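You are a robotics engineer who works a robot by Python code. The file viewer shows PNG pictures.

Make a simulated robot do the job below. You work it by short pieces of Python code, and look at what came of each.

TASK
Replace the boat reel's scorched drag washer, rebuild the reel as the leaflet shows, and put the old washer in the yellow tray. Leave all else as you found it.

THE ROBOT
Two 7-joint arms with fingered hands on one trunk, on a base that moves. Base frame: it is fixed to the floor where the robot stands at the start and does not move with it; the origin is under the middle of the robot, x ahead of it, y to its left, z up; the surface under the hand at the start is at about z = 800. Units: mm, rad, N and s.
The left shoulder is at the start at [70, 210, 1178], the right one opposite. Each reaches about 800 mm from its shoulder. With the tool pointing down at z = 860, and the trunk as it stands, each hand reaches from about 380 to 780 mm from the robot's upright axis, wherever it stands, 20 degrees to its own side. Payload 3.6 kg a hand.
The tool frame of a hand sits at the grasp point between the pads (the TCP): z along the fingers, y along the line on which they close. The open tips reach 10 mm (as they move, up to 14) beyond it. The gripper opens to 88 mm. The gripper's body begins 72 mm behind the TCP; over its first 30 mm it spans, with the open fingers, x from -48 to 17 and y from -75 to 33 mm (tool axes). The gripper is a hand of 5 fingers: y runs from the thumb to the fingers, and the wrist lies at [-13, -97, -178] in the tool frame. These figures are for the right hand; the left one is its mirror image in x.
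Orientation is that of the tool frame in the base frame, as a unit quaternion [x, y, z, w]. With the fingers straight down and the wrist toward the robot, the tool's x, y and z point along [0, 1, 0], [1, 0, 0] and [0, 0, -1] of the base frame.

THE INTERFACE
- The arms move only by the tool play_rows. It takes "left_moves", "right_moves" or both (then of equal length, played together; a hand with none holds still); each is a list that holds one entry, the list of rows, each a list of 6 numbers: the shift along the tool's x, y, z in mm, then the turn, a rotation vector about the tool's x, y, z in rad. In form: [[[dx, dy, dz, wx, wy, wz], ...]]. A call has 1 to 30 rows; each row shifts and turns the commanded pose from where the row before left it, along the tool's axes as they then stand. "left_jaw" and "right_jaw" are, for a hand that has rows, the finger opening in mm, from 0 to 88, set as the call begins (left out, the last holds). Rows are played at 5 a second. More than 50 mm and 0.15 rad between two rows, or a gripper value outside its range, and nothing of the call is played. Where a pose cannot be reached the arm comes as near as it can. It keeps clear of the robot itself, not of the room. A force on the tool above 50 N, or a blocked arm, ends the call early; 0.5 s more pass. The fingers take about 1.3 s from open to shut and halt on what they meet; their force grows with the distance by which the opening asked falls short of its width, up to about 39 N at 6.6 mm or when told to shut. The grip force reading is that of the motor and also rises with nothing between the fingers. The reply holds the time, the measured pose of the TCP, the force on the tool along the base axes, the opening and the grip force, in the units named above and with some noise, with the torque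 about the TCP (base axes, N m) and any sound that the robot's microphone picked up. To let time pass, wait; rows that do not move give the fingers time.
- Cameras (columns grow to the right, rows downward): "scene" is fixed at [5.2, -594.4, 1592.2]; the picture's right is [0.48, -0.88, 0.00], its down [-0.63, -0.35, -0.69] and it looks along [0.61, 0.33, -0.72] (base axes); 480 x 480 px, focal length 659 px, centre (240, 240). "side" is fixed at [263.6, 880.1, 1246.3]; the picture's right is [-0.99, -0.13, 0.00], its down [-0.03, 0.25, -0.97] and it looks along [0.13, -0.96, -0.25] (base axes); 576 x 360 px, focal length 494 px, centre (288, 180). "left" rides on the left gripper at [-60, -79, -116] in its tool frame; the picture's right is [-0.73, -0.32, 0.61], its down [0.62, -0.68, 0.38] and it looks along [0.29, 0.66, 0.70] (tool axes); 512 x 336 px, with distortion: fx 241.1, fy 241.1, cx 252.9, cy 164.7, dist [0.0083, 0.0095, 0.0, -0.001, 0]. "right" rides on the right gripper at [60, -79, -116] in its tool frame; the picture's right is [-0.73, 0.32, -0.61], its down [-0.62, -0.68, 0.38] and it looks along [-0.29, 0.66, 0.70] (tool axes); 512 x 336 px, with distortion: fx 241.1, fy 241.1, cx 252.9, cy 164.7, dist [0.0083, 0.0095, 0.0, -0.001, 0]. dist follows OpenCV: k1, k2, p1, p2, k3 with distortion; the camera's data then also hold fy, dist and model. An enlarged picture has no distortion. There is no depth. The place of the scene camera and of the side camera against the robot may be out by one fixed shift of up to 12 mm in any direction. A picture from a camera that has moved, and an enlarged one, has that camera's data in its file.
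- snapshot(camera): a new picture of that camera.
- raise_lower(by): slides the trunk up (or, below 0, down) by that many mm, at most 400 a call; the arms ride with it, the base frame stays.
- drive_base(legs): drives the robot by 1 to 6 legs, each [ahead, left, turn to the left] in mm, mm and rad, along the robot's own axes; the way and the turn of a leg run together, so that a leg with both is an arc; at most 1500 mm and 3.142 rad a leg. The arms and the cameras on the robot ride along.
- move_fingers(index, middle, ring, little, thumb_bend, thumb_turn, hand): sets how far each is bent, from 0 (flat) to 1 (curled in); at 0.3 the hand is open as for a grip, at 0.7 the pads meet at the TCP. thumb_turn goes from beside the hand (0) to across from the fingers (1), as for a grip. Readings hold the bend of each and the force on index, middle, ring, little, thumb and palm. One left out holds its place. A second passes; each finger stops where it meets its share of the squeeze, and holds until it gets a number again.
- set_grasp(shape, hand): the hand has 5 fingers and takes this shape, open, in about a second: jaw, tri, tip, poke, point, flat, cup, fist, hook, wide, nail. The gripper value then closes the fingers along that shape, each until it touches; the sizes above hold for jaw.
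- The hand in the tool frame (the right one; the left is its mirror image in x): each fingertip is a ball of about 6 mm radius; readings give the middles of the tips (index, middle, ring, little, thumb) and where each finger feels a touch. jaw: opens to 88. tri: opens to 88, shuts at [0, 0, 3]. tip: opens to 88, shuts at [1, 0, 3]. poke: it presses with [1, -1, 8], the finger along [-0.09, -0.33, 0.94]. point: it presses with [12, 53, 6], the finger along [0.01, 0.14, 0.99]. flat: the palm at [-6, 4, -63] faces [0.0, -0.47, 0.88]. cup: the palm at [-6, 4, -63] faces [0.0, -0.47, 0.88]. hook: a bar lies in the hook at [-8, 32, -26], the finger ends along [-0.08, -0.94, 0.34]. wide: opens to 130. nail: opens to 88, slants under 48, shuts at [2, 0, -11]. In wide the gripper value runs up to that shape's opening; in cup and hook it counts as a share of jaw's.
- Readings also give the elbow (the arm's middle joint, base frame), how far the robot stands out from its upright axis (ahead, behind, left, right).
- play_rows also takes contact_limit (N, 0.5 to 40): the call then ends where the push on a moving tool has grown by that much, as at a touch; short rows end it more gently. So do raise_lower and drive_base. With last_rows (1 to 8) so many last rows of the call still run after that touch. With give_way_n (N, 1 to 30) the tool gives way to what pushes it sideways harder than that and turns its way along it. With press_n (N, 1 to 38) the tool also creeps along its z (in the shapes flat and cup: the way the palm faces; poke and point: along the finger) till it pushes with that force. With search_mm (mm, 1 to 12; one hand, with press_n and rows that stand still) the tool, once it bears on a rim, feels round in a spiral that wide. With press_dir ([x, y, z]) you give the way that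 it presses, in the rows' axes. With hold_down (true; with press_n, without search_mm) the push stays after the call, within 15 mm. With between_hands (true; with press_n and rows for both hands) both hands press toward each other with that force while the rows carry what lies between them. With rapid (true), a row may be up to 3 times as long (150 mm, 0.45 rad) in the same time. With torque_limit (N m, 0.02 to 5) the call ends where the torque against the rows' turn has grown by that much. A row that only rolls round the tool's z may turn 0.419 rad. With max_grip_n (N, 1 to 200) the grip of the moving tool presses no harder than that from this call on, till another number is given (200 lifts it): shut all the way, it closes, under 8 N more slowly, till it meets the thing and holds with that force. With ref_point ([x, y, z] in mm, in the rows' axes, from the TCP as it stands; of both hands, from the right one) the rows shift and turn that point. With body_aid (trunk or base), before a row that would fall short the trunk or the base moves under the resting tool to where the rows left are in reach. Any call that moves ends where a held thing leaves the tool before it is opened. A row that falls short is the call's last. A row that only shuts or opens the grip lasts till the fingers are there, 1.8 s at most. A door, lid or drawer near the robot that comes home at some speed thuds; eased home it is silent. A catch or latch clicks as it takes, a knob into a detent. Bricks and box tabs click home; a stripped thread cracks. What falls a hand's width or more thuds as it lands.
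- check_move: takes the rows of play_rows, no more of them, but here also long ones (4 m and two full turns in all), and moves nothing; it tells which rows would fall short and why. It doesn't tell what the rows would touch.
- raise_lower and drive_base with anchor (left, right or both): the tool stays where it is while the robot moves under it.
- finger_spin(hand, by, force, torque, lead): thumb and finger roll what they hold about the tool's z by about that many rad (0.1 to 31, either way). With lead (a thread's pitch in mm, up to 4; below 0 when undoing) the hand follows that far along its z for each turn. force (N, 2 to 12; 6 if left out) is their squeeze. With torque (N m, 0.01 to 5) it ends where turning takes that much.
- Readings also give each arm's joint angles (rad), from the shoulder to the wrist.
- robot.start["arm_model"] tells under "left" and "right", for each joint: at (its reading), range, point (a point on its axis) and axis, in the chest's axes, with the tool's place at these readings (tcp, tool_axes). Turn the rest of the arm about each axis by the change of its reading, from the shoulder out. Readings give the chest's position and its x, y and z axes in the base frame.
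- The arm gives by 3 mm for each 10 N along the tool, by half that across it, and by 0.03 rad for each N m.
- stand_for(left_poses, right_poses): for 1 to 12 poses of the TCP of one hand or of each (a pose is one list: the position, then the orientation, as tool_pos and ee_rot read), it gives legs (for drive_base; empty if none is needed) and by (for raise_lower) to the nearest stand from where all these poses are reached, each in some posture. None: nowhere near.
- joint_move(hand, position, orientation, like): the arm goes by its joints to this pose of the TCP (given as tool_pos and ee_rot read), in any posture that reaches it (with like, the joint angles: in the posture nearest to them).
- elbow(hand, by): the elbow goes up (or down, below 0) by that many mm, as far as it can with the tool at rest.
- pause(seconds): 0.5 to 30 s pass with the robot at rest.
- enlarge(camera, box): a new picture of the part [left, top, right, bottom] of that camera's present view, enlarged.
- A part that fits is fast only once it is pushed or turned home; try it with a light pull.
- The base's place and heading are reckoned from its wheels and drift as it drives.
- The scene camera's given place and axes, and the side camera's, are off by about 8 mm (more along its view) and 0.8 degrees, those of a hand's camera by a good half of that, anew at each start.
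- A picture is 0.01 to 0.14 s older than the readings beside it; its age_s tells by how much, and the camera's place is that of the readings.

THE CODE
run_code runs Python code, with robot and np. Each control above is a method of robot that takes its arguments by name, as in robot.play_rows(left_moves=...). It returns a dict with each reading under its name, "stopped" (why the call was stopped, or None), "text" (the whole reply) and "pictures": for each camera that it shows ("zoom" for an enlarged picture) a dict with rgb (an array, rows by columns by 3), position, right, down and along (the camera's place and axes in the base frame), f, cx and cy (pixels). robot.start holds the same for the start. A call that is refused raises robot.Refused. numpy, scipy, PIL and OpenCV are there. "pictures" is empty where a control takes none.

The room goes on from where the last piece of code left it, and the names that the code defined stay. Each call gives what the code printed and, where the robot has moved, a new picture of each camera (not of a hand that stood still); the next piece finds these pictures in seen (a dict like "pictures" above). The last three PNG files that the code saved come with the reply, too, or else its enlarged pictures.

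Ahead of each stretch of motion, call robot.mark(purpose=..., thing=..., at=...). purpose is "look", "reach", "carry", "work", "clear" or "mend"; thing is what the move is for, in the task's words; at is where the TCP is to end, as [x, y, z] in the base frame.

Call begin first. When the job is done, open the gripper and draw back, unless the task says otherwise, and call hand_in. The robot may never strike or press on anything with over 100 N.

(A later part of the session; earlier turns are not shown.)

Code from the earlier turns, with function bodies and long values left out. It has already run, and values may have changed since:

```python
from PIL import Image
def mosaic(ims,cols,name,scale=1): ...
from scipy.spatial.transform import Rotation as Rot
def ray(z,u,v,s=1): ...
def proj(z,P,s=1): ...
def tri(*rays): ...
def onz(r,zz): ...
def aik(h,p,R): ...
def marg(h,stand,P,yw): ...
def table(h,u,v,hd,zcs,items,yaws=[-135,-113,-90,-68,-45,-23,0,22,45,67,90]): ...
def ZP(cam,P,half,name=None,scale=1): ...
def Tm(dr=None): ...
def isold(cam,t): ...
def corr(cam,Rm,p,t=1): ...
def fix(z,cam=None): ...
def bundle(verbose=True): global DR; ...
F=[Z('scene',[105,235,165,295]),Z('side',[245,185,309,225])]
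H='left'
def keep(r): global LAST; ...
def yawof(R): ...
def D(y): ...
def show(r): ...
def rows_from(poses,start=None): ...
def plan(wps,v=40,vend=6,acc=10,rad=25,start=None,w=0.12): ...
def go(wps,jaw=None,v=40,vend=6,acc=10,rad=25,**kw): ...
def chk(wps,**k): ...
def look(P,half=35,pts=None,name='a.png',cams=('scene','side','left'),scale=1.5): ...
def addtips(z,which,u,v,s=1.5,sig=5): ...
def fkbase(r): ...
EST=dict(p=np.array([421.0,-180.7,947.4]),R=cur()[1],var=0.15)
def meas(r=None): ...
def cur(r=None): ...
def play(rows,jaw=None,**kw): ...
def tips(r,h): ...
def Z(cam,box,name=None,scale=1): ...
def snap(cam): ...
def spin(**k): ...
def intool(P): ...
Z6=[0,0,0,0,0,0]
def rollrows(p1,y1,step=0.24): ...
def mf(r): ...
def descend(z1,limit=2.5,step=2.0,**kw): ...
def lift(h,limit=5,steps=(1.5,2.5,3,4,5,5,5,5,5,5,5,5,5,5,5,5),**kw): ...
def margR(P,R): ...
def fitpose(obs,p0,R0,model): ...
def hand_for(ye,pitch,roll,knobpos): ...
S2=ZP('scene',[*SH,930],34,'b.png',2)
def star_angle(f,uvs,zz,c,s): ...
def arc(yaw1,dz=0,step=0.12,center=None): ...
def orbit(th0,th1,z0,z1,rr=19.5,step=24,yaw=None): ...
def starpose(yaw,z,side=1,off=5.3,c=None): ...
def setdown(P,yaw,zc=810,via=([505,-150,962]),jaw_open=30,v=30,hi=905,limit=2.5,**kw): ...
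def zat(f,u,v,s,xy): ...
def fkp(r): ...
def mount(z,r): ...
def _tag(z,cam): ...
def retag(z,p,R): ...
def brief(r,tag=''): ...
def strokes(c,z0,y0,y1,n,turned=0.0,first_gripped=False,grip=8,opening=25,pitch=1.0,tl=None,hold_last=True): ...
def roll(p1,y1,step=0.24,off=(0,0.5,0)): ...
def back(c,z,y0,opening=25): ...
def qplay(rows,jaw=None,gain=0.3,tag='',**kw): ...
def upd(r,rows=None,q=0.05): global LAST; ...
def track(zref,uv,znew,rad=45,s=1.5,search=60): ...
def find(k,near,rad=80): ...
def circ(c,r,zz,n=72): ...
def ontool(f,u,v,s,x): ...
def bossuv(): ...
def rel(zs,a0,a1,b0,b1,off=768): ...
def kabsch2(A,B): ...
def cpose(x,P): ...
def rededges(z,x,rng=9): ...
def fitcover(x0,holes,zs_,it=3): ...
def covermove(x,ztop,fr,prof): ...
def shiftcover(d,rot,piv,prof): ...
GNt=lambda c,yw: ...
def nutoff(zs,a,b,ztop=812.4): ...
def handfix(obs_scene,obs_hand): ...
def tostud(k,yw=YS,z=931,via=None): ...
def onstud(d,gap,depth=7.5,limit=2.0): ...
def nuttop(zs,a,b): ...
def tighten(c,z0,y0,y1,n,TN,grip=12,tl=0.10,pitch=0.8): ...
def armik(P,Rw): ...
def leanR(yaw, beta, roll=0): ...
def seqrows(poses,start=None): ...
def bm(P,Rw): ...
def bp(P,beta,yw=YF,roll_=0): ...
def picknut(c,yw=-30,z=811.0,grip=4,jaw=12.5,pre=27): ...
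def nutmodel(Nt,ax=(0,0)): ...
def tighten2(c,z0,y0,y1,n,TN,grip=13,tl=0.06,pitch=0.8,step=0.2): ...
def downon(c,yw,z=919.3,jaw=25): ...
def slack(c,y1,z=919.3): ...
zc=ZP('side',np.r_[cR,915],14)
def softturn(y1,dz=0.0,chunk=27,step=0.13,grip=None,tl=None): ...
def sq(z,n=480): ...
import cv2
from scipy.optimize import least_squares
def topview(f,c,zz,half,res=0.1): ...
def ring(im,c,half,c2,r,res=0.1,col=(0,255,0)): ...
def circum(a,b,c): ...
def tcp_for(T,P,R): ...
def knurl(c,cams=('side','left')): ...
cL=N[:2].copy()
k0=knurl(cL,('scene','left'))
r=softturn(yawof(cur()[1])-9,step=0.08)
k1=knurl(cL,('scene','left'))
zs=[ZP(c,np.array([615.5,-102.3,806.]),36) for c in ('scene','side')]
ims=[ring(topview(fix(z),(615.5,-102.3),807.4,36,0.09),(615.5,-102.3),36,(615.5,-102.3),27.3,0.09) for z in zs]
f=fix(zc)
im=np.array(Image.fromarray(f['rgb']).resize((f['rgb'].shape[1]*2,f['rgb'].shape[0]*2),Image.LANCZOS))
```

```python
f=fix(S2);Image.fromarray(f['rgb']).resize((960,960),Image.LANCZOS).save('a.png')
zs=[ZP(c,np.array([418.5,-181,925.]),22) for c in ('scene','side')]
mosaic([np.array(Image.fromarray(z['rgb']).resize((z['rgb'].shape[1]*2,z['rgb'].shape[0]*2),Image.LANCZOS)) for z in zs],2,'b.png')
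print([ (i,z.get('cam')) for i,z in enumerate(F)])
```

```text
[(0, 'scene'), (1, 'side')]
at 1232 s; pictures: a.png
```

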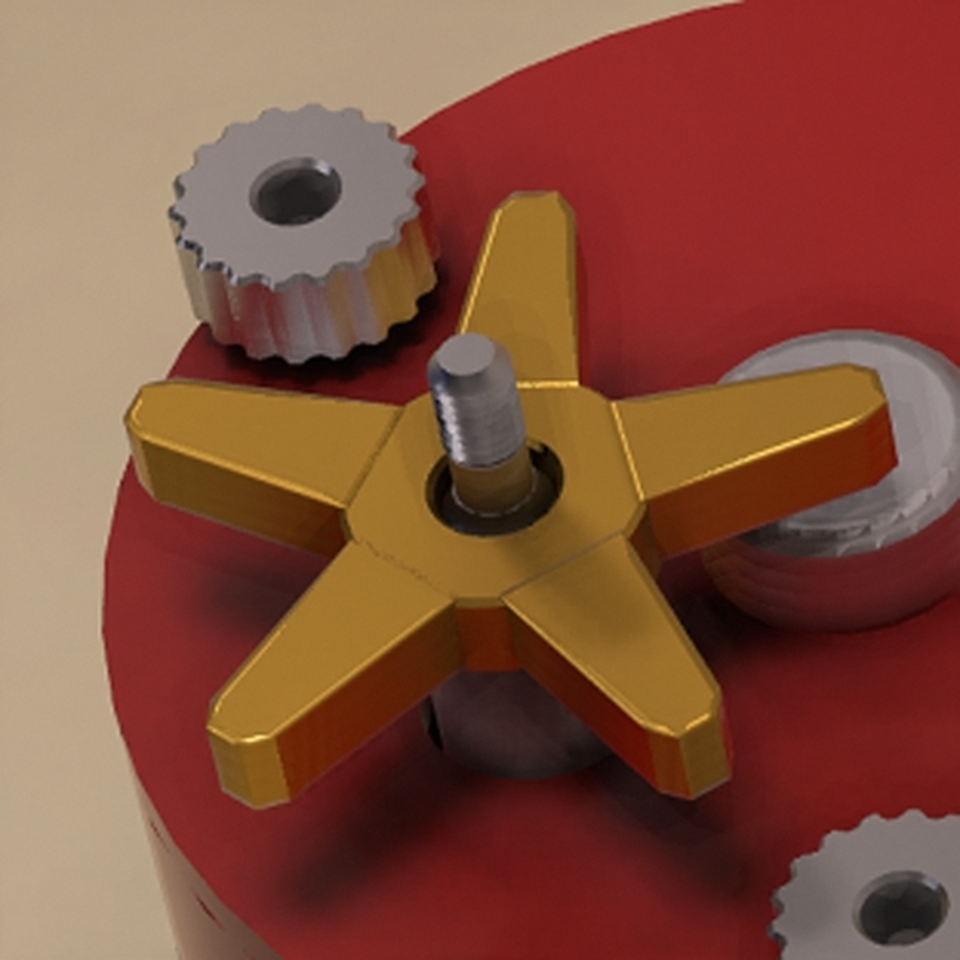

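```python
T=onz(ray(f,465,354,2),944.4);print(T)
for zz in (928,929,930,931): print(zz,onz(ray(f,495,486,2),zz)-T)
for zz in (907.6,): print('hole front',onz(ray(f,525,778,2),zz)-T)
print(star_angle(f,[(535,196),(868,388),(703,724),(228,730),(138,405)],930,onz(ray(f,495,486,2),930)[:2],2))
mosaic([sq(z,760) for z in zs],2,'c.png')
```

```text
[ 418.66 -180.43  944.4 ]
928 [  1.35   1.33 -16.4 ]
929 [  0.72   0.7  -15.4 ]
930 [  0.09   0.06 -14.4 ]
931 [ -0.54  -0.57 -13.4 ]
hole front [ -7.37  -3.98 -36.8 ]
[  29.93  -41.95 -113.22  173.32  102.08] [27.7  27.03 28.   27.26 27.59]
30.031578083133333
at 1232 s; pictures: c.png
```

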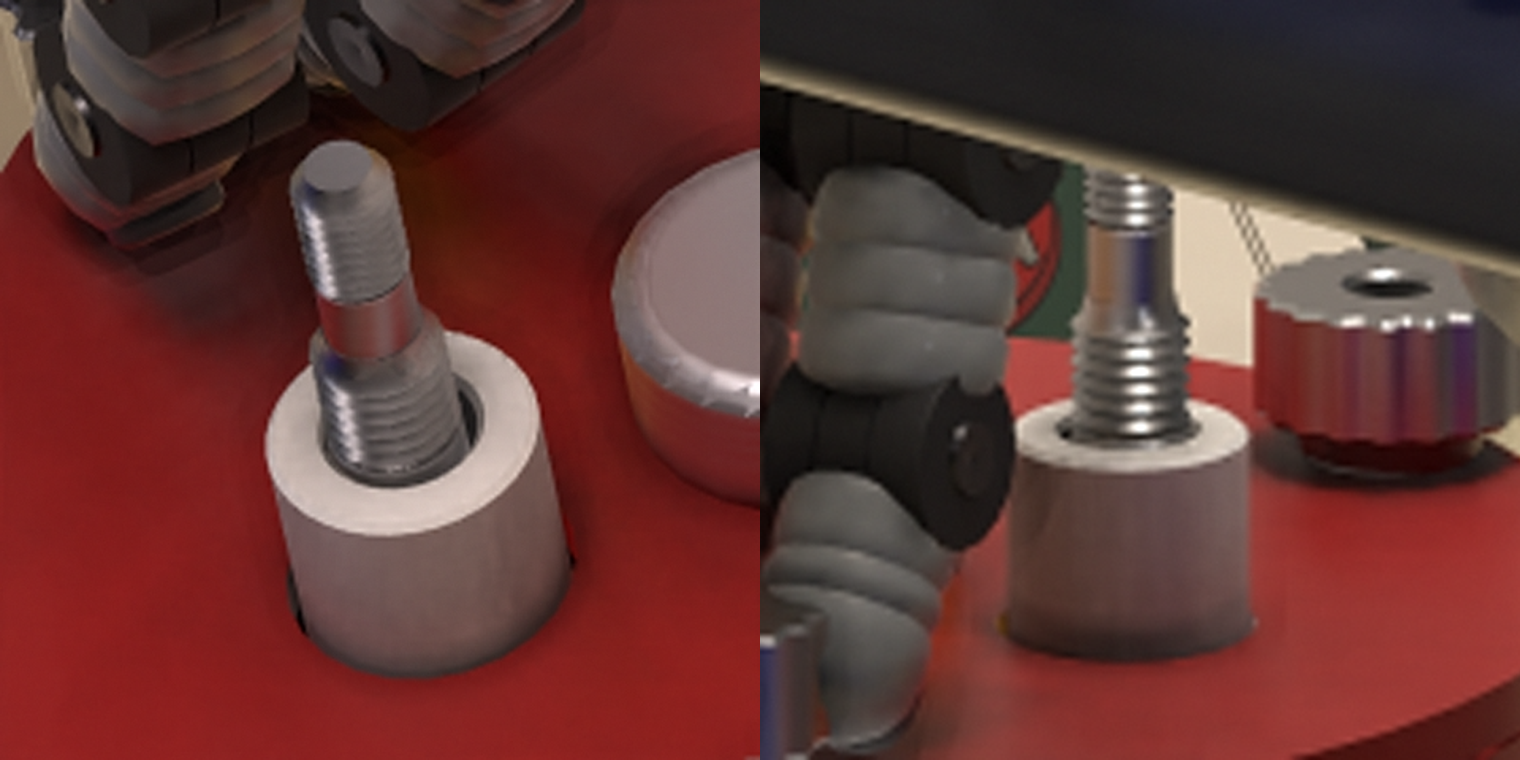

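```python
ST=np.array([614.6,-102.4]);YS=-33.2
Pg,Rg=starpose(YS,811.3,c=ST)
robot.mark(purpose='reach',thing='star',at=[float(x) for x in Pg])
r=qplay([Z6,Z6,[0,0,-3,0,0,0]],jaw=24)
p,R=cur()
r=go([(np.r_[p[:2]+[2,3],945],R),(np.array([540,-115,945.]),D(-62)),(np.r_[Pg[:2],880],Rg),(np.r_[Pg[:2],845],Rg)],rad=30)
r=robot.set_grasp(shape='tip',hand=H);LAST=r;print(r['left_fingertips'],r['left_opening'])
zs=look(np.r_[ST,808],40,pts=circ(ST,4.8,807.9,12),name='a.png')
```

```text
t 1234.8 p [ 443.1 -143.   921.6] yaw -101 F [ 0.3 -0.3  0.3] Mz -0.01 open 25.3 ff [0.0, 0.0, 0.1]  
t 1238.3 stop: None | p [ 613.  -106.9  844.6] yaw -33.5 tilt [-0.36 -0.06] F [0.1, 0.2, -0.5] M [-0.02, -0.01, -0.01] open 25.3 grip 0.0 ff [0.0, 0.0, 0.1, 0.1, 0.0, 0.0]
   tips [[-6.6, 17.9, 2.6], [7.0, 19.7, 3.6], [21.3, -6.4, -47.2], [30.8, -7.2, -51.8], [0.0, -17.9, 2.1]] q [1.983, 1.121, -2.142, 2.101, 0.977, -1.08, 1.344] chest z 1048.0
   * left joints allow a turn about the tool's z of: [2.094, -1.396]
   est [ 612.32 -106.87  844.81]
[[-1.4, 49.3, 1.5], [7.1, -2.3, -36.9], [21.3, -6.4, -47.2], [30.8, -7.2, -51.8], [0.1, -50.9, 0.7]] 77.9
at 1239 s; pictures: scene, left, side, a.png
```

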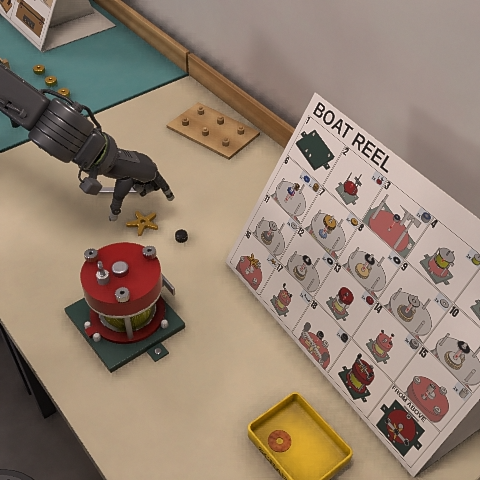

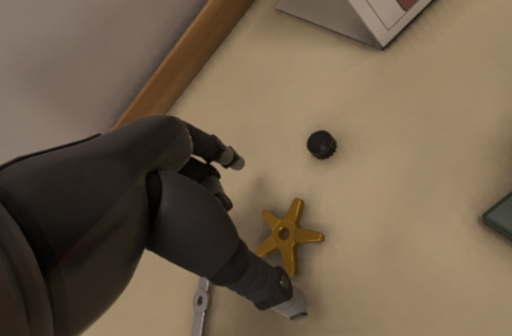

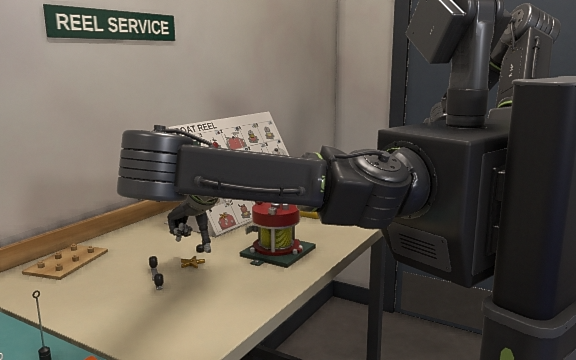

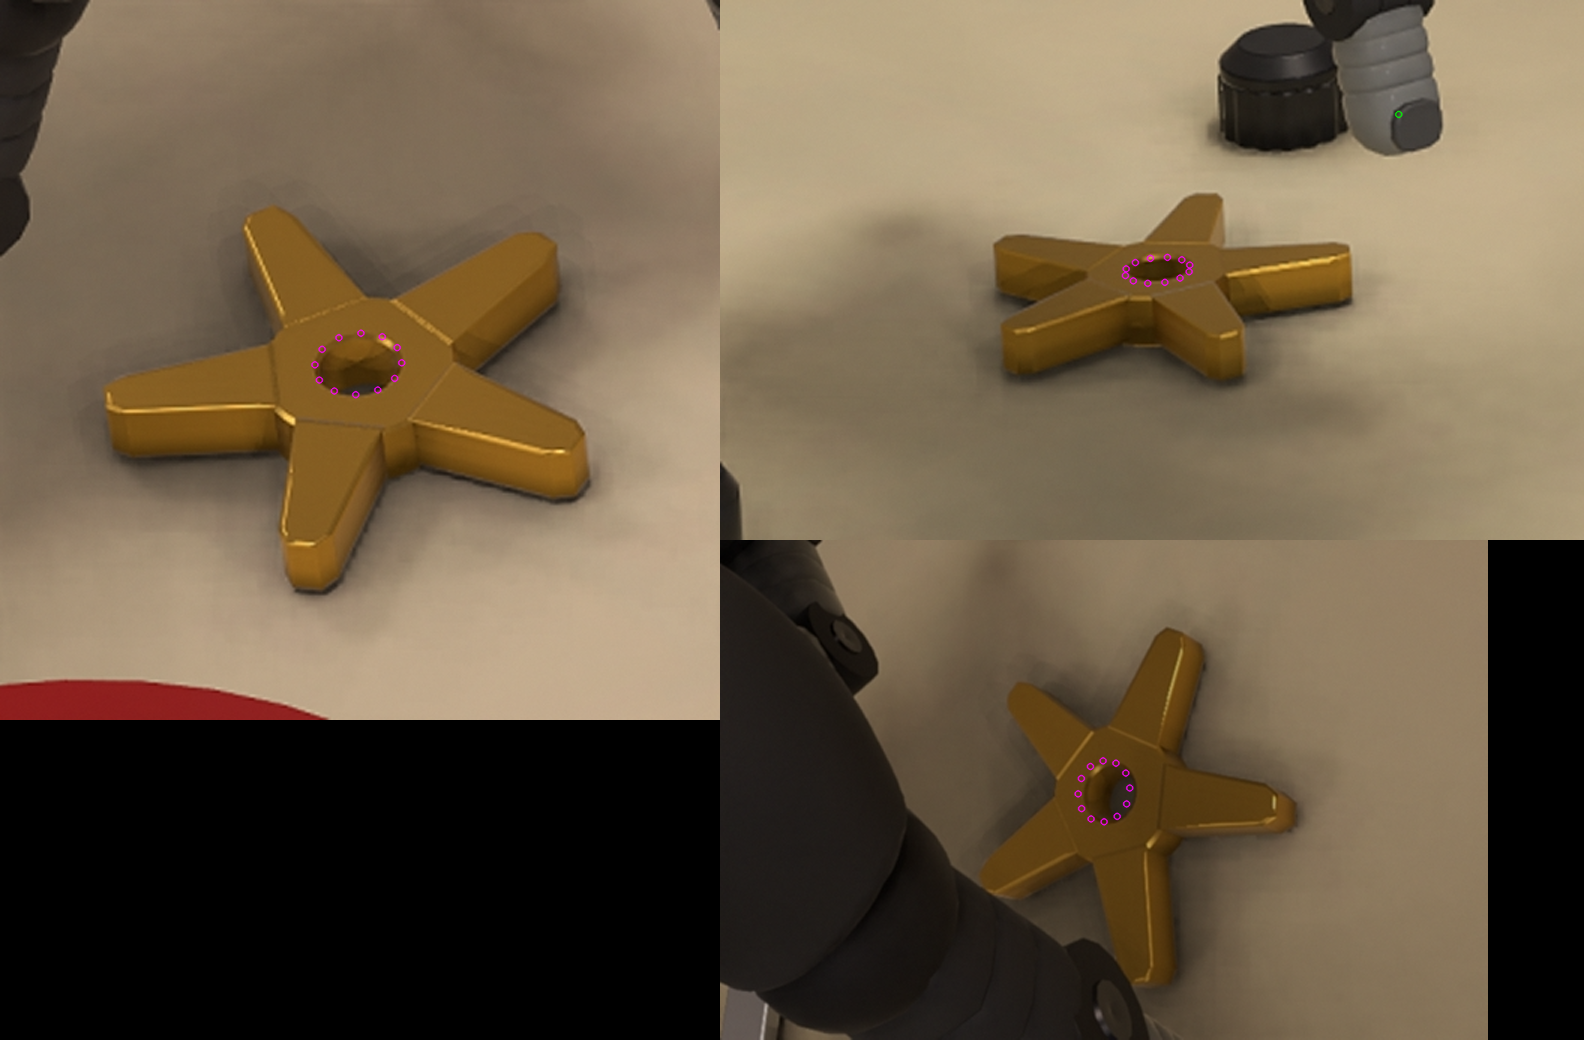

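```python
Ph=onz(ray(fix(zs[2]),1110-720,792-540,1.5),807.9);m,Rm=meas();print(Ph,m,EST['p'])
EST['p'][:2]=0.5*EST['p'][:2]+0.5*(ST-(Ph-m)[:2]);print(EST['p'])
p,R=cur();Pg,Rg=starpose(YS,811.6,c=ST,off=5.6)
r=qplay(rows_from([(np.r_[p[:2]+(Pg[:2]-p[:2])*s,p[2]+(Pg[2]-p[2])*t],Rg) for s,t in ((0.4,0.06),(0.75,0.16),(0.95,0.32),(1,0.52),(1,0.72),(1,0.87),(1,0.96),(1,1))]),jaw=33,tag='down',gain=0,contact_limit=4)
print(r['left_fingertips'])
if not r['stopped']:
    r=qplay([Z6]*6,jaw=12,max_grip_n=6,tag='grip',gain=0);print(r['left_fingertips'],r.get('left_touch'))
zs=look(np.r_[ST,808],36,pts=circ(ST,4.8,807.9,12),name='a.png')
```

```text
[ 613.31 -102.72  807.9 ] [ 612.8 -106.8  844.6] [ 612.32 -106.87  844.81]
[ 613.2  -106.67  844.81]
down t 1241.4 p [ 610.3 -108.3  813.6] yaw -33 F [-0.2 -0.5 -0.7] Mz 0.02 open 33.5 ff [0.0, 0.0, 0.0]  
[[-0.2, 23.0, 2.6], [7.5, -3.1, -39.2], [20.9, -5.2, -46.2], [30.8, -7.2, -51.8], [-0.2, -22.8, 2.0]]
grip t 1243.5 p [ 610.4 -108.   813.8] yaw -33 F [ 0.02 -0.03  0.72] Mz -0.03 open 15.1 ff [5.7, 0.1, 5.2]  
[[-1.2, 13.0, 3.3], [7.1, -2.6, -49.2], [20.7, -3.9, -53.7], [31.0, -5.2, -59.6], [0.0, -15.7, 1.6]] [[-1.0, 9.7, 4.3], None, None, None, [-0.8, -12.2, 4.9]]
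at 1243 s; pictures: scene, left, side, a.png
```

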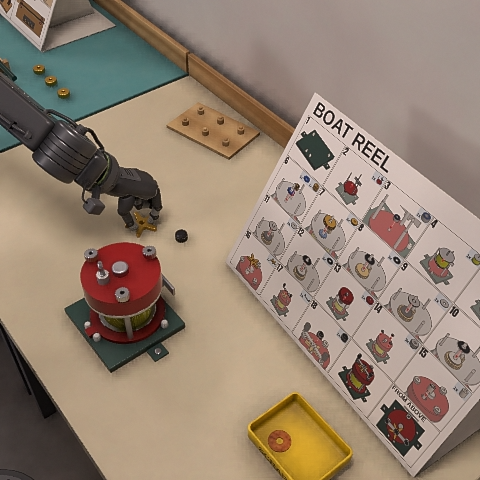

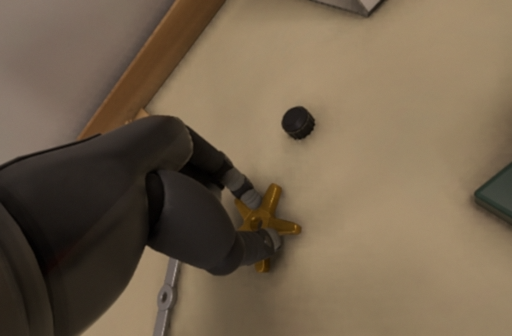

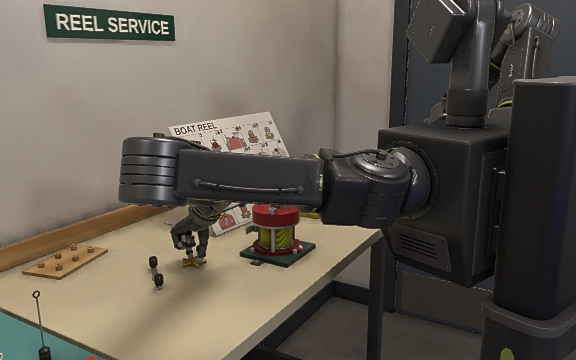

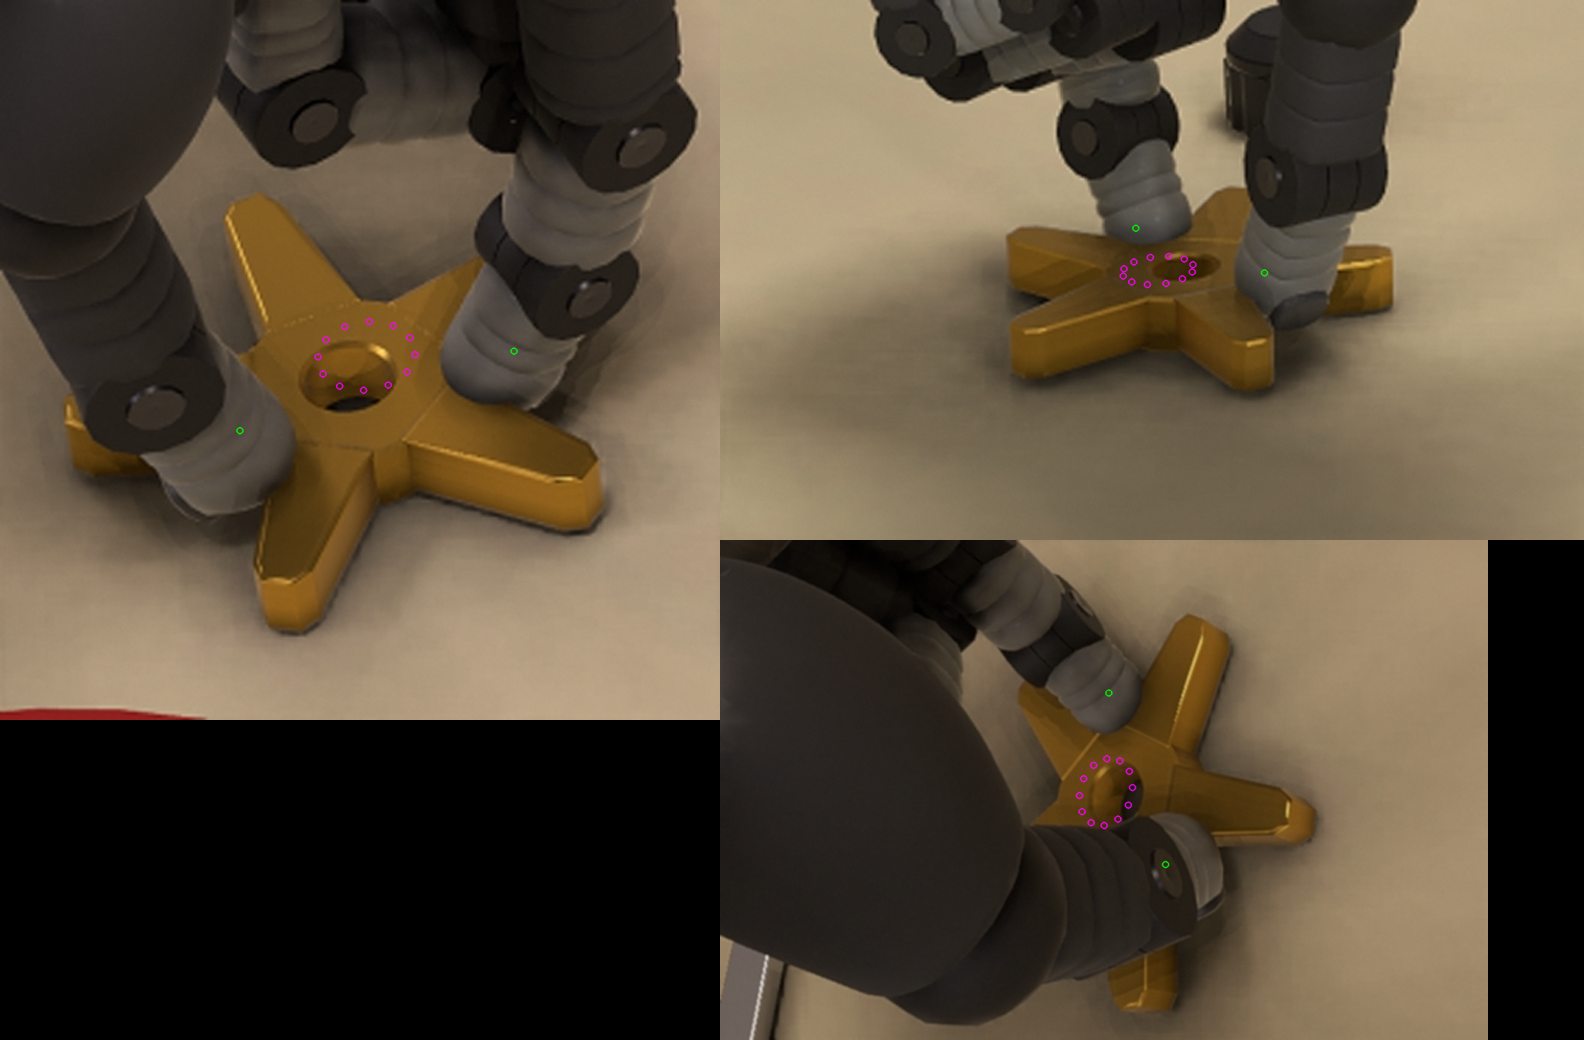

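```python
robot.mark(purpose='mend',thing='star',at=[610.4,-108.,811.])
r=qplay([Z6,Z6,[0,0,1,0,0,0],[0,0,1,0,0,0],[0,0,0.8,0,0,0],[0,0,0.5,0,0,0]],jaw=27,contact_limit=2.0,tag='sink',gain=0)
r=qplay([Z6]*5,jaw=12,max_grip_n=6,tag='grip',gain=0);print(r['left_fingertips'],r.get('left_touch'))
zs=look(np.r_[ST,808],36,name='a.png')
```

```text
sink t 1246.2 p [ 610.  -107.2  811.5] yaw -33 F [0.4 0.4 0.3] Mz -0.03 open 26.5 ff [0.0, 0.1, 0.1] stopped in row 6 (left hand): the force on the tool changed by as much as was asked; the commanded pose now lies on the row's line, as far along as the tool got 
grip t 1247.8 p [ 610.  -107.3  811.7] yaw -33 F [ 0.3  -0.03  0.01] Mz -0.01 open 16.2 ff [6.0, 0.1, 6.1]  
[[-1.3, 14.0, 2.3], [6.7, -3.5, -46.6], [21.1, -6.1, -53.0], [29.7, -6.1, -56.7], [1.2, -16.1, 2.7]] [[-1.8, 10.6, 2.7], None, None, None, [-0.5, -12.6, 3.3]]
at 1248 s; pictures: scene, side, a.png
```

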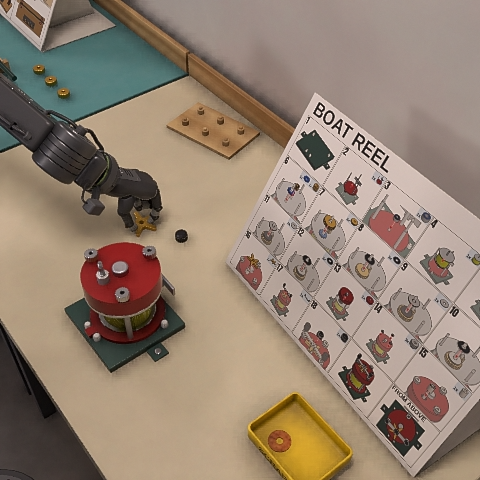

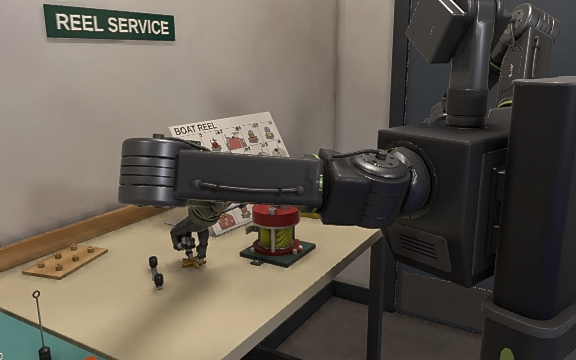

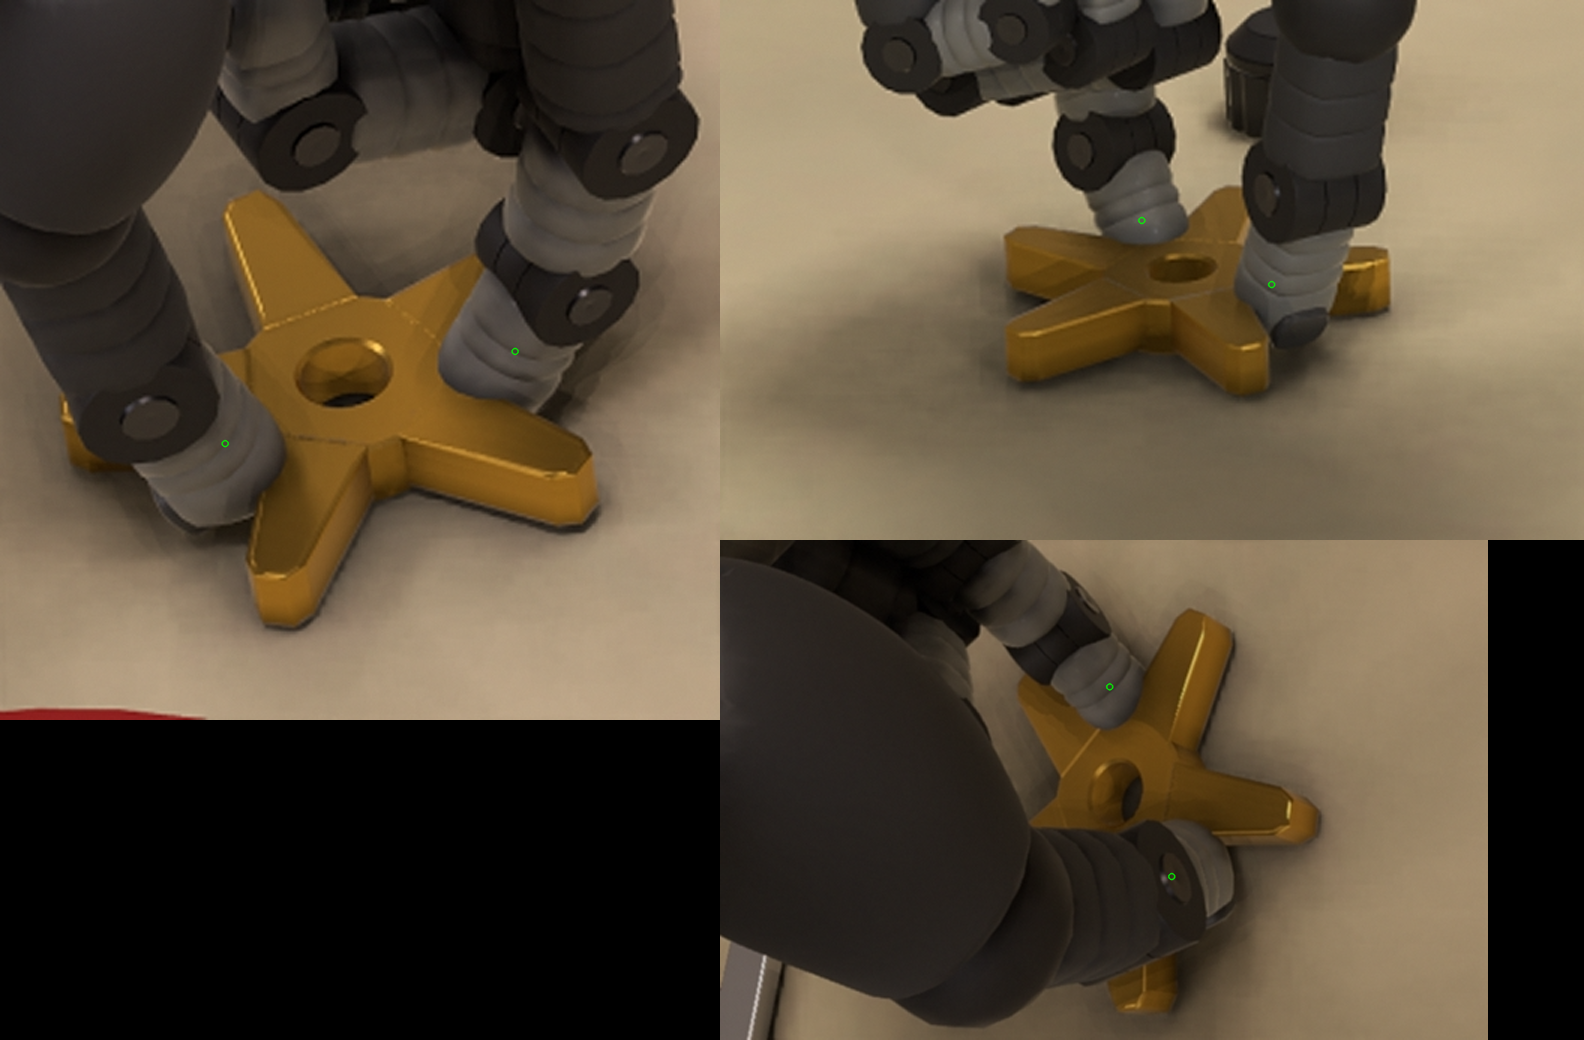

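```python
robot.mark(purpose='carry',thing='star',at=[414.,-184.,938.])
p,R=cur()
r=qplay(rows_from([(p+[0,0,z],R) for z in (1.5,4,8,13,17)])+[Z6],tag='lift',gain=0.2);print(r['left_fingertips'],r.get('left_touch'))
zs=look(np.r_[ST+[-3,0],824],36,name='a.png')
```

```text
lift t 1249.2 p [ 612.2 -107.2  827.2] yaw -33 F [ 0.  -1.  -0.4] Mz -0.03 open 15.4 ff [6.0, 0.0, 6.0]  
[[-0.2, 14.0, 3.5], [6.1, -2.1, -49.1], [21.2, -4.4, -54.8], [31.7, -3.7, -59.3], [-0.4, -16.0, 2.5]] [[0.4, 10.7, 4.9], None, None, None, [-0.5, -12.1, 2.9]]
at 1249 s; pictures: scene, left, side, a.png
```

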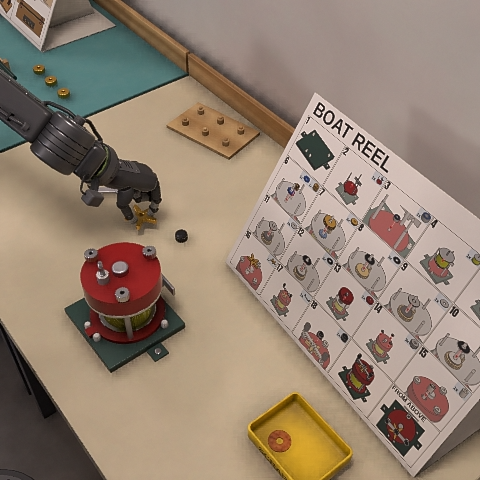

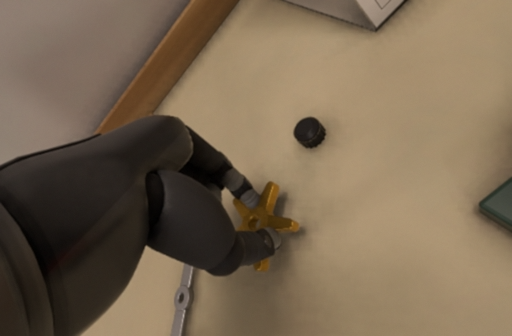

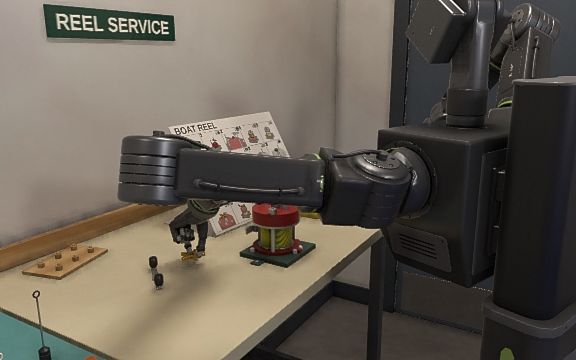

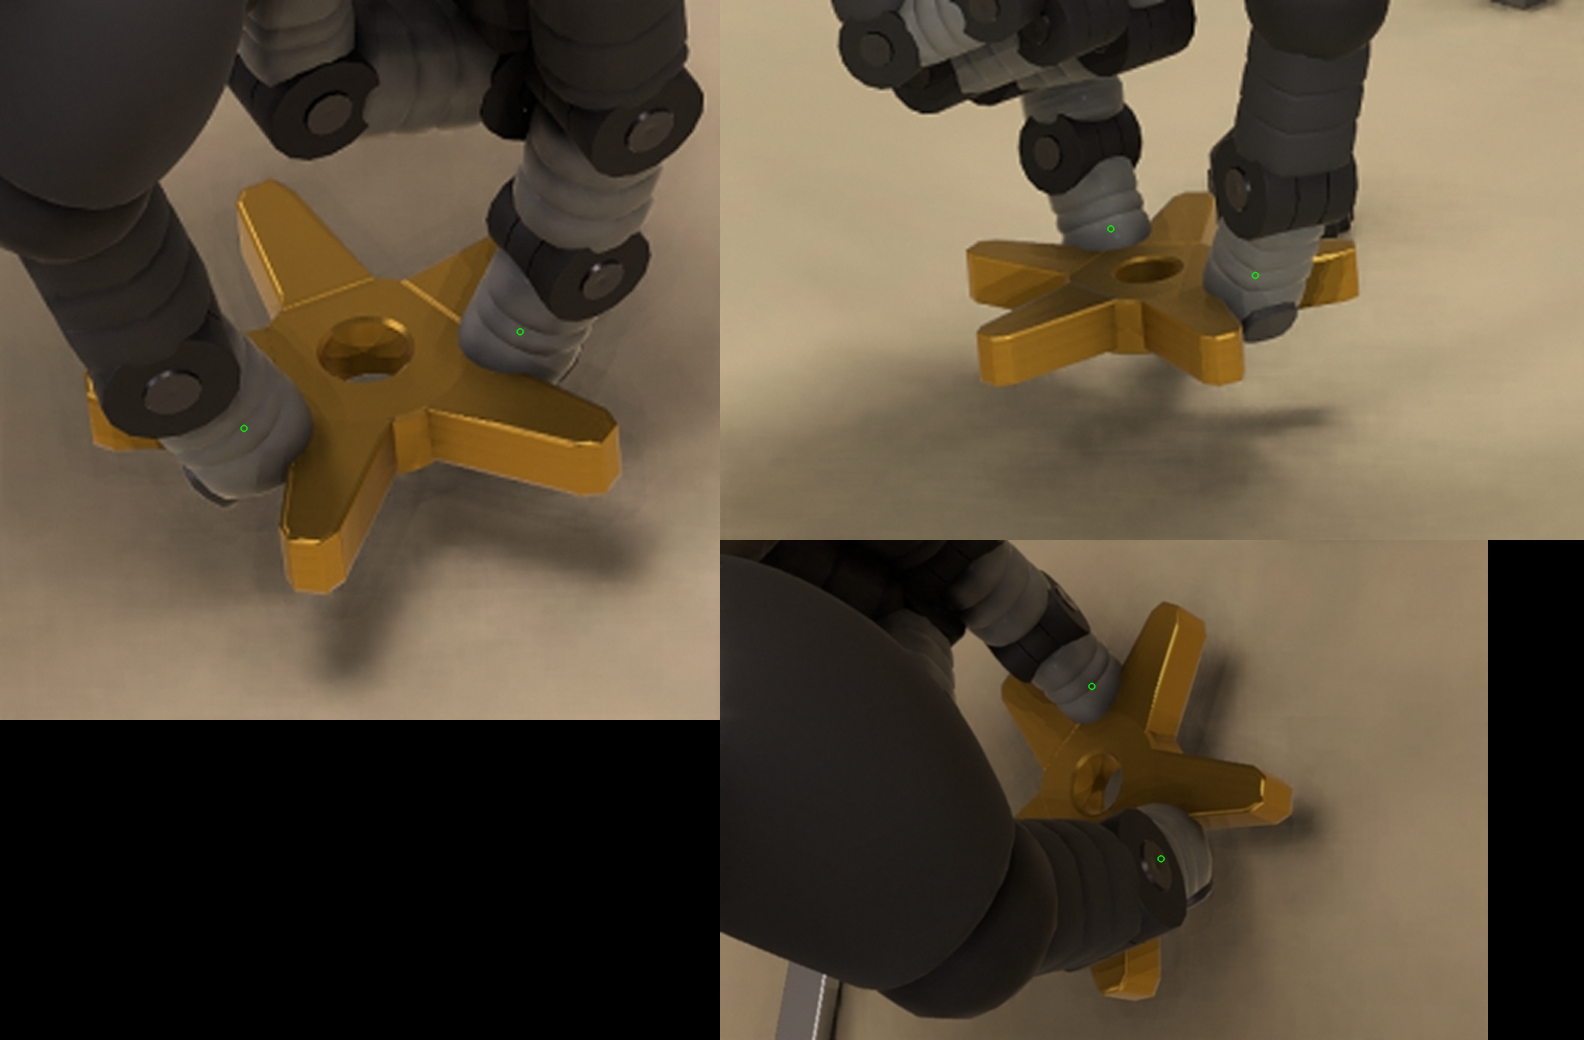

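```python
SH=np.array([419.3,-181.0])
YH=-18
Ph_,Rh_=starpose(YH,963,c=SH,off=5.0)
p,R=cur()
wps=[(np.array([578,-116,838.]),D(-36)),(np.array([556,-124,905.]),D(-38)),(np.array([525,-138,962.]),D(-35)),(Ph_+[20,8,3],D(-21)),(Ph_,Rh_)]
chk(wps,v=16,rad=30,acc=4,vend=4)
r=go(wps,v=16,rad=30,acc=4,vend=4)
zs=look(np.r_[SH,948],30,name='a.png')
```

```text
21 every row is in reach
left fingertips at the last pose, as now bent (base frame): [[431.0, -190.0, 959.0], [418.0, -178.0, 1012.0], [420.0, -164.0, 1018.0], [423.0, -155.0, 1021.0], [402.0, -181.0, 961.0]]
t 1253.8 stop: None | p [ 418.4 -186.8  963.7] yaw -18.1 tilt [ 0.04 -0.25] F [-0.3, 0.5, 0.6] M [0.03, -0.01, 0.0] open 15.3 grip 6.6 ff [6.5, 0.0, 0.0, 0.0, 6.8, 0.1]
   tips [[-1.0, 12.8, 3.4], [6.1, -2.1, -49.1], [21.2, -4.4, -54.8], [31.7, -3.7, -59.3], [-0.8, -16.1, 2.1]] q [2.548, 0.353, -2.197, 2.227, 1.623, -1.227, 2.1] chest z 1049.2
   * left_touch: [[-0.4, 9.4, 3.8], -, -, -, [-1.4, -12.5, 2.5]]
   * left joints allow a turn about the tool's z of: [2.967, -1.222]
   est [ 418.07 -186.26  963.34]
at 1254 s; pictures: scene, left, side, a.png
```

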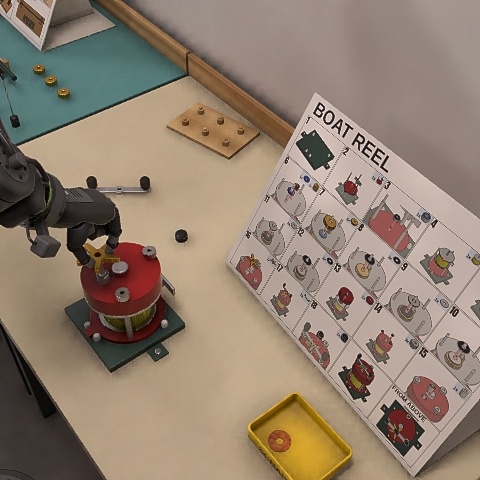

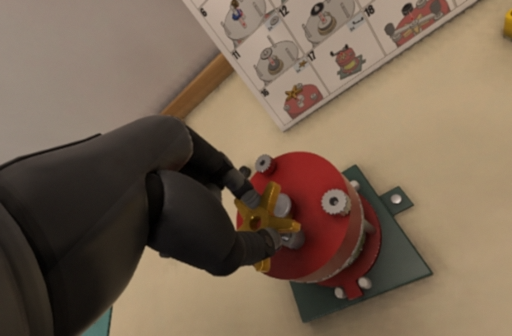

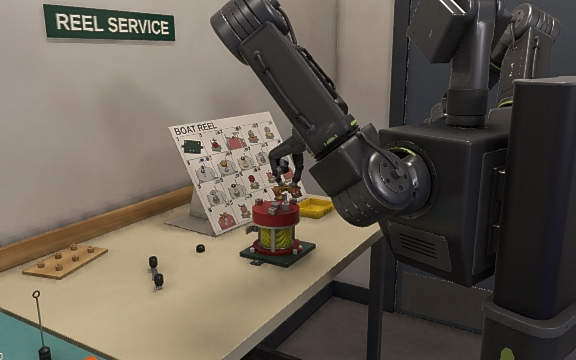

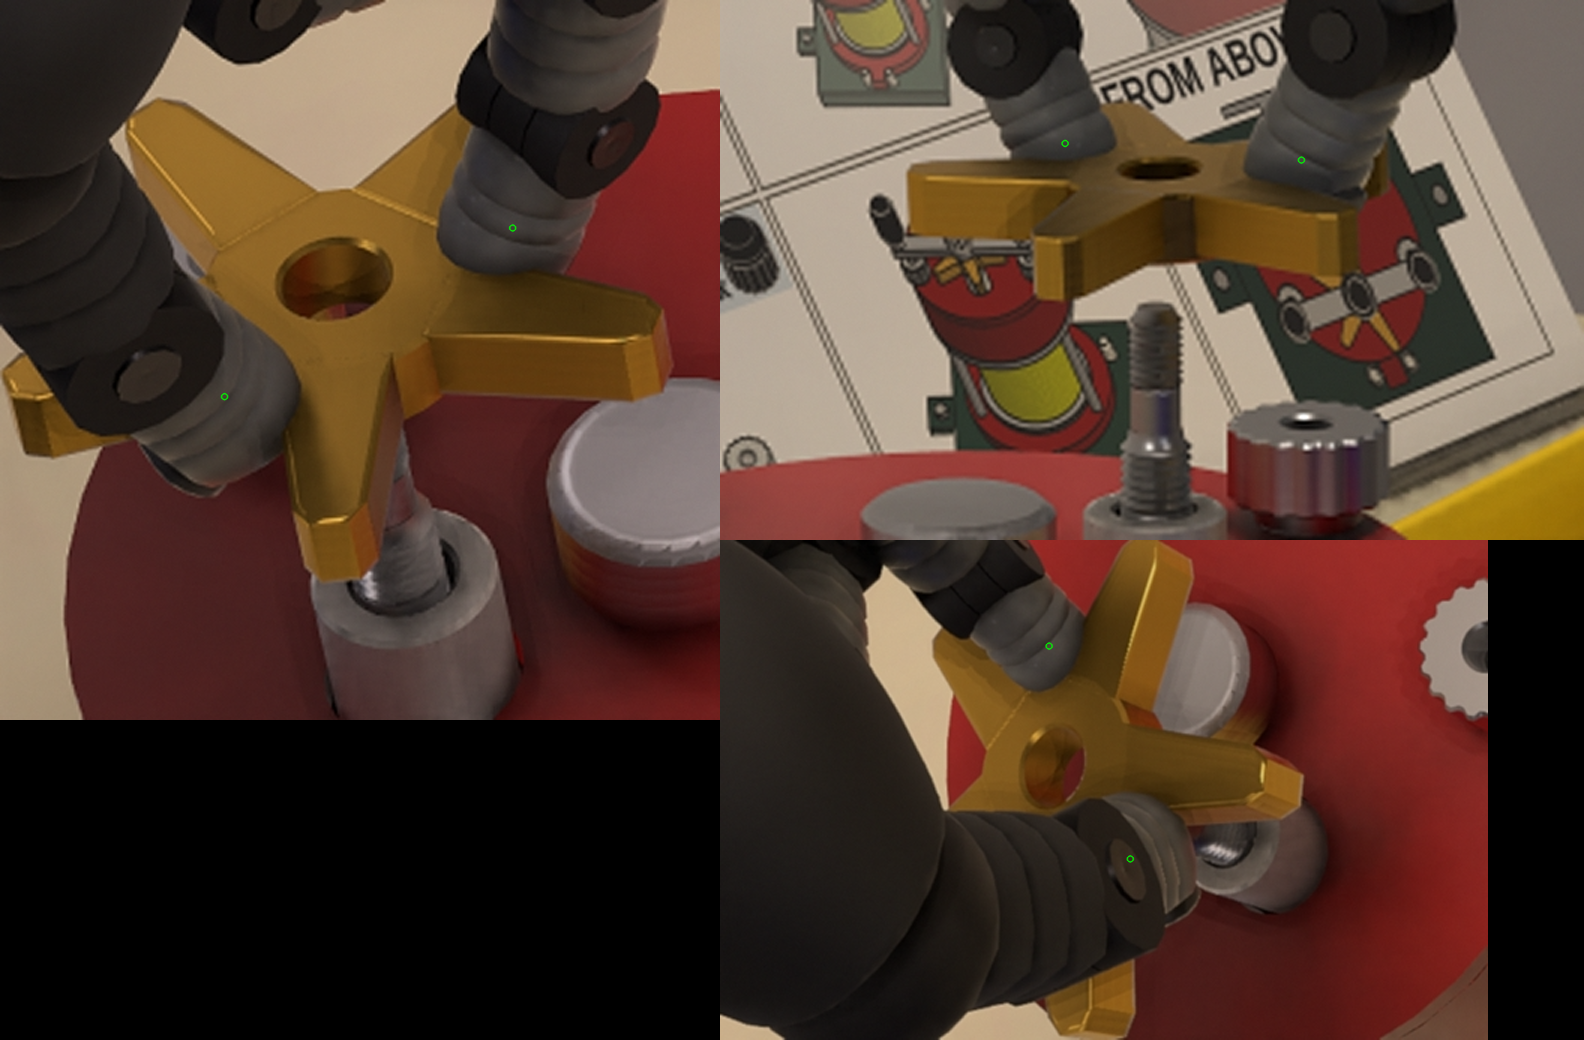

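```python
fs_=[fix(z) for z in zs]
def uvc(i,uv): return np.array([uv[0]-(720 if i else 0),uv[1]-(540 if i==2 else 0)])/1.5
def fitstar(obs,x0,fs_):
    """obs: (cam index, arm k or None, uv)"""
    def res(x):
        Rs=Rot.from_rotvec([x[3],x[4],0])*Rot.from_rotvec([0,0,x[5]]);o=[]
        for i,k,uv in obs:
            P=x[:3]+(0 if k is None else Rs.apply(27.1*np.array([np.cos(np.radians(72*k)),np.sin(np.radians(72*k)),0])))
            if i==2: P=P+x[6:9]
            f=fs_[i];o+=list((proj(f,P)-uvc(i,uv))*np.linalg.norm(P-f['position'])/f['f']*(2 if k is None else 1))
        return np.r_[o,0.1*x[6:9]]
    so=least_squares(res,np.r_[x0,0,0,0]);x=so.x
    print('centre',x[:3],'tilt deg',np.degrees(x[3:5]),'spin',np.degrees(x[5]),'hand cam off',x[6:9],'res',np.round(so.fun[:-3],1));return x
x=fitstar([(0,None,(334,278)),(1,None,(1159,168)),(2,None,(1052,765)),(0,-1,(648,322)),(0,-2,(333,520)),(0,2,(12,375)),(0,1,(150,108)),(1,1,(1052,236)),(1,2,(1340,211)),(1,0,(910,170)),(2,-1,(1150,550)),(2,-2,(1266,777)),(2,0,(940,648))],[419,-181,958,0,0,0],fs_)
print(tri(ray(fs_[0],406,576,1.5),ray(fs_[1],1155-720,511,1.5)))
o,d=ray(fs_[1],1155-720,306,1.5);print(o+d*(-181.2-o[1])/d[1])
```

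```text
centre [ 418.35 -181.3   959.82] tilt deg [-0.06  1.7 ] spin 0.13953713467507622 hand cam off [-0.31 -0.59  0.7 ] res [-0.  -0.  -0.4  0.4  0.3  0.7 -0.  -0.   0.  -0.2  0.4  0.4 -0.5  0.1 -0.  -0.5  0.1 -0.4  0.4  0.  -0.4 -0.1 -0.5 -0.   0.4 -1.3]
(array([ 418.83, -181.33,  920.63]), [0.07, 0.07])
[ 418.67 -181.2   944.29]
at 1254 s; pictures: none, as the robot has not moved
```

```python
SH=np.array([418.75,-181.25])
p,R=cur();c0=x[:3].copy();OFFS=R.inv().apply(c0-p);print(OFFS)
Q=Rot.from_rotvec([0,np.radians(-1.5),0]);R1=Q*R
def starTCP(c,Rr): return np.array(c,float)-Rr.apply(OFFS)
poses=[(starTCP([418.55,-181.3,958.3],Rot.from_rotvec([0,np.radians(-0.8),0])*R),Rot.from_rotvec([0,np.radians(-0.8),0])*R)]
poses+=[(starTCP([*SH,z],R1),R1) for z in (956,954,952.5,951,949.5,947.5,945,942.5,940,938.5,937.3,936.2,935.1,934,933)]
r=play(rows_from(poses),contact_limit=2.0)
zs=look(np.r_[SH,935],30,name='a.png')
```

```text
[ 4.8  -1.27  3.51]
t 1257.4 stop: stopped in row 15 (left hand): the force on the tool changed by as much as was asked; the commanded pose now lies on the row's line, as far along as the tool got | p [ 416.3 -185.5  939.4] yaw -18.2 tilt [ 1.21 -0.11] F [1.3, -0.9, 0.8] M [0.0, -0.02, 0.01] open 15.3 grip 5.9 ff [7.8, 0.1, 0.0, 0.1, 5.9, 0.0]
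   tips [[-1.0, 12.8, 3.4], [6.1, -2.1, -49.1], [21.2, -4.4, -54.8], [31.7, -3.7, -59.3], [-0.8, -16.1, 2.1]] q [2.508, 0.316, -2.222, 2.26, 1.548, -1.218, 2.19] chest z 1049.2
   * left_touch: [[-1.0, 9.9, 4.3], -, -, -, [-1.3, -11.9, 2.7]]
   * left joints allow a turn about the tool's z of: [3.142, -1.396]
   * stopped in row 15 (left hand): the force on the tool changed by as much as was asked; the commanded pose now lies on the row's line, as far along as the tool got
   est [ 416.3 -185.5  939.4]
at 1257 s; pictures: scene, left, side, a.png
```

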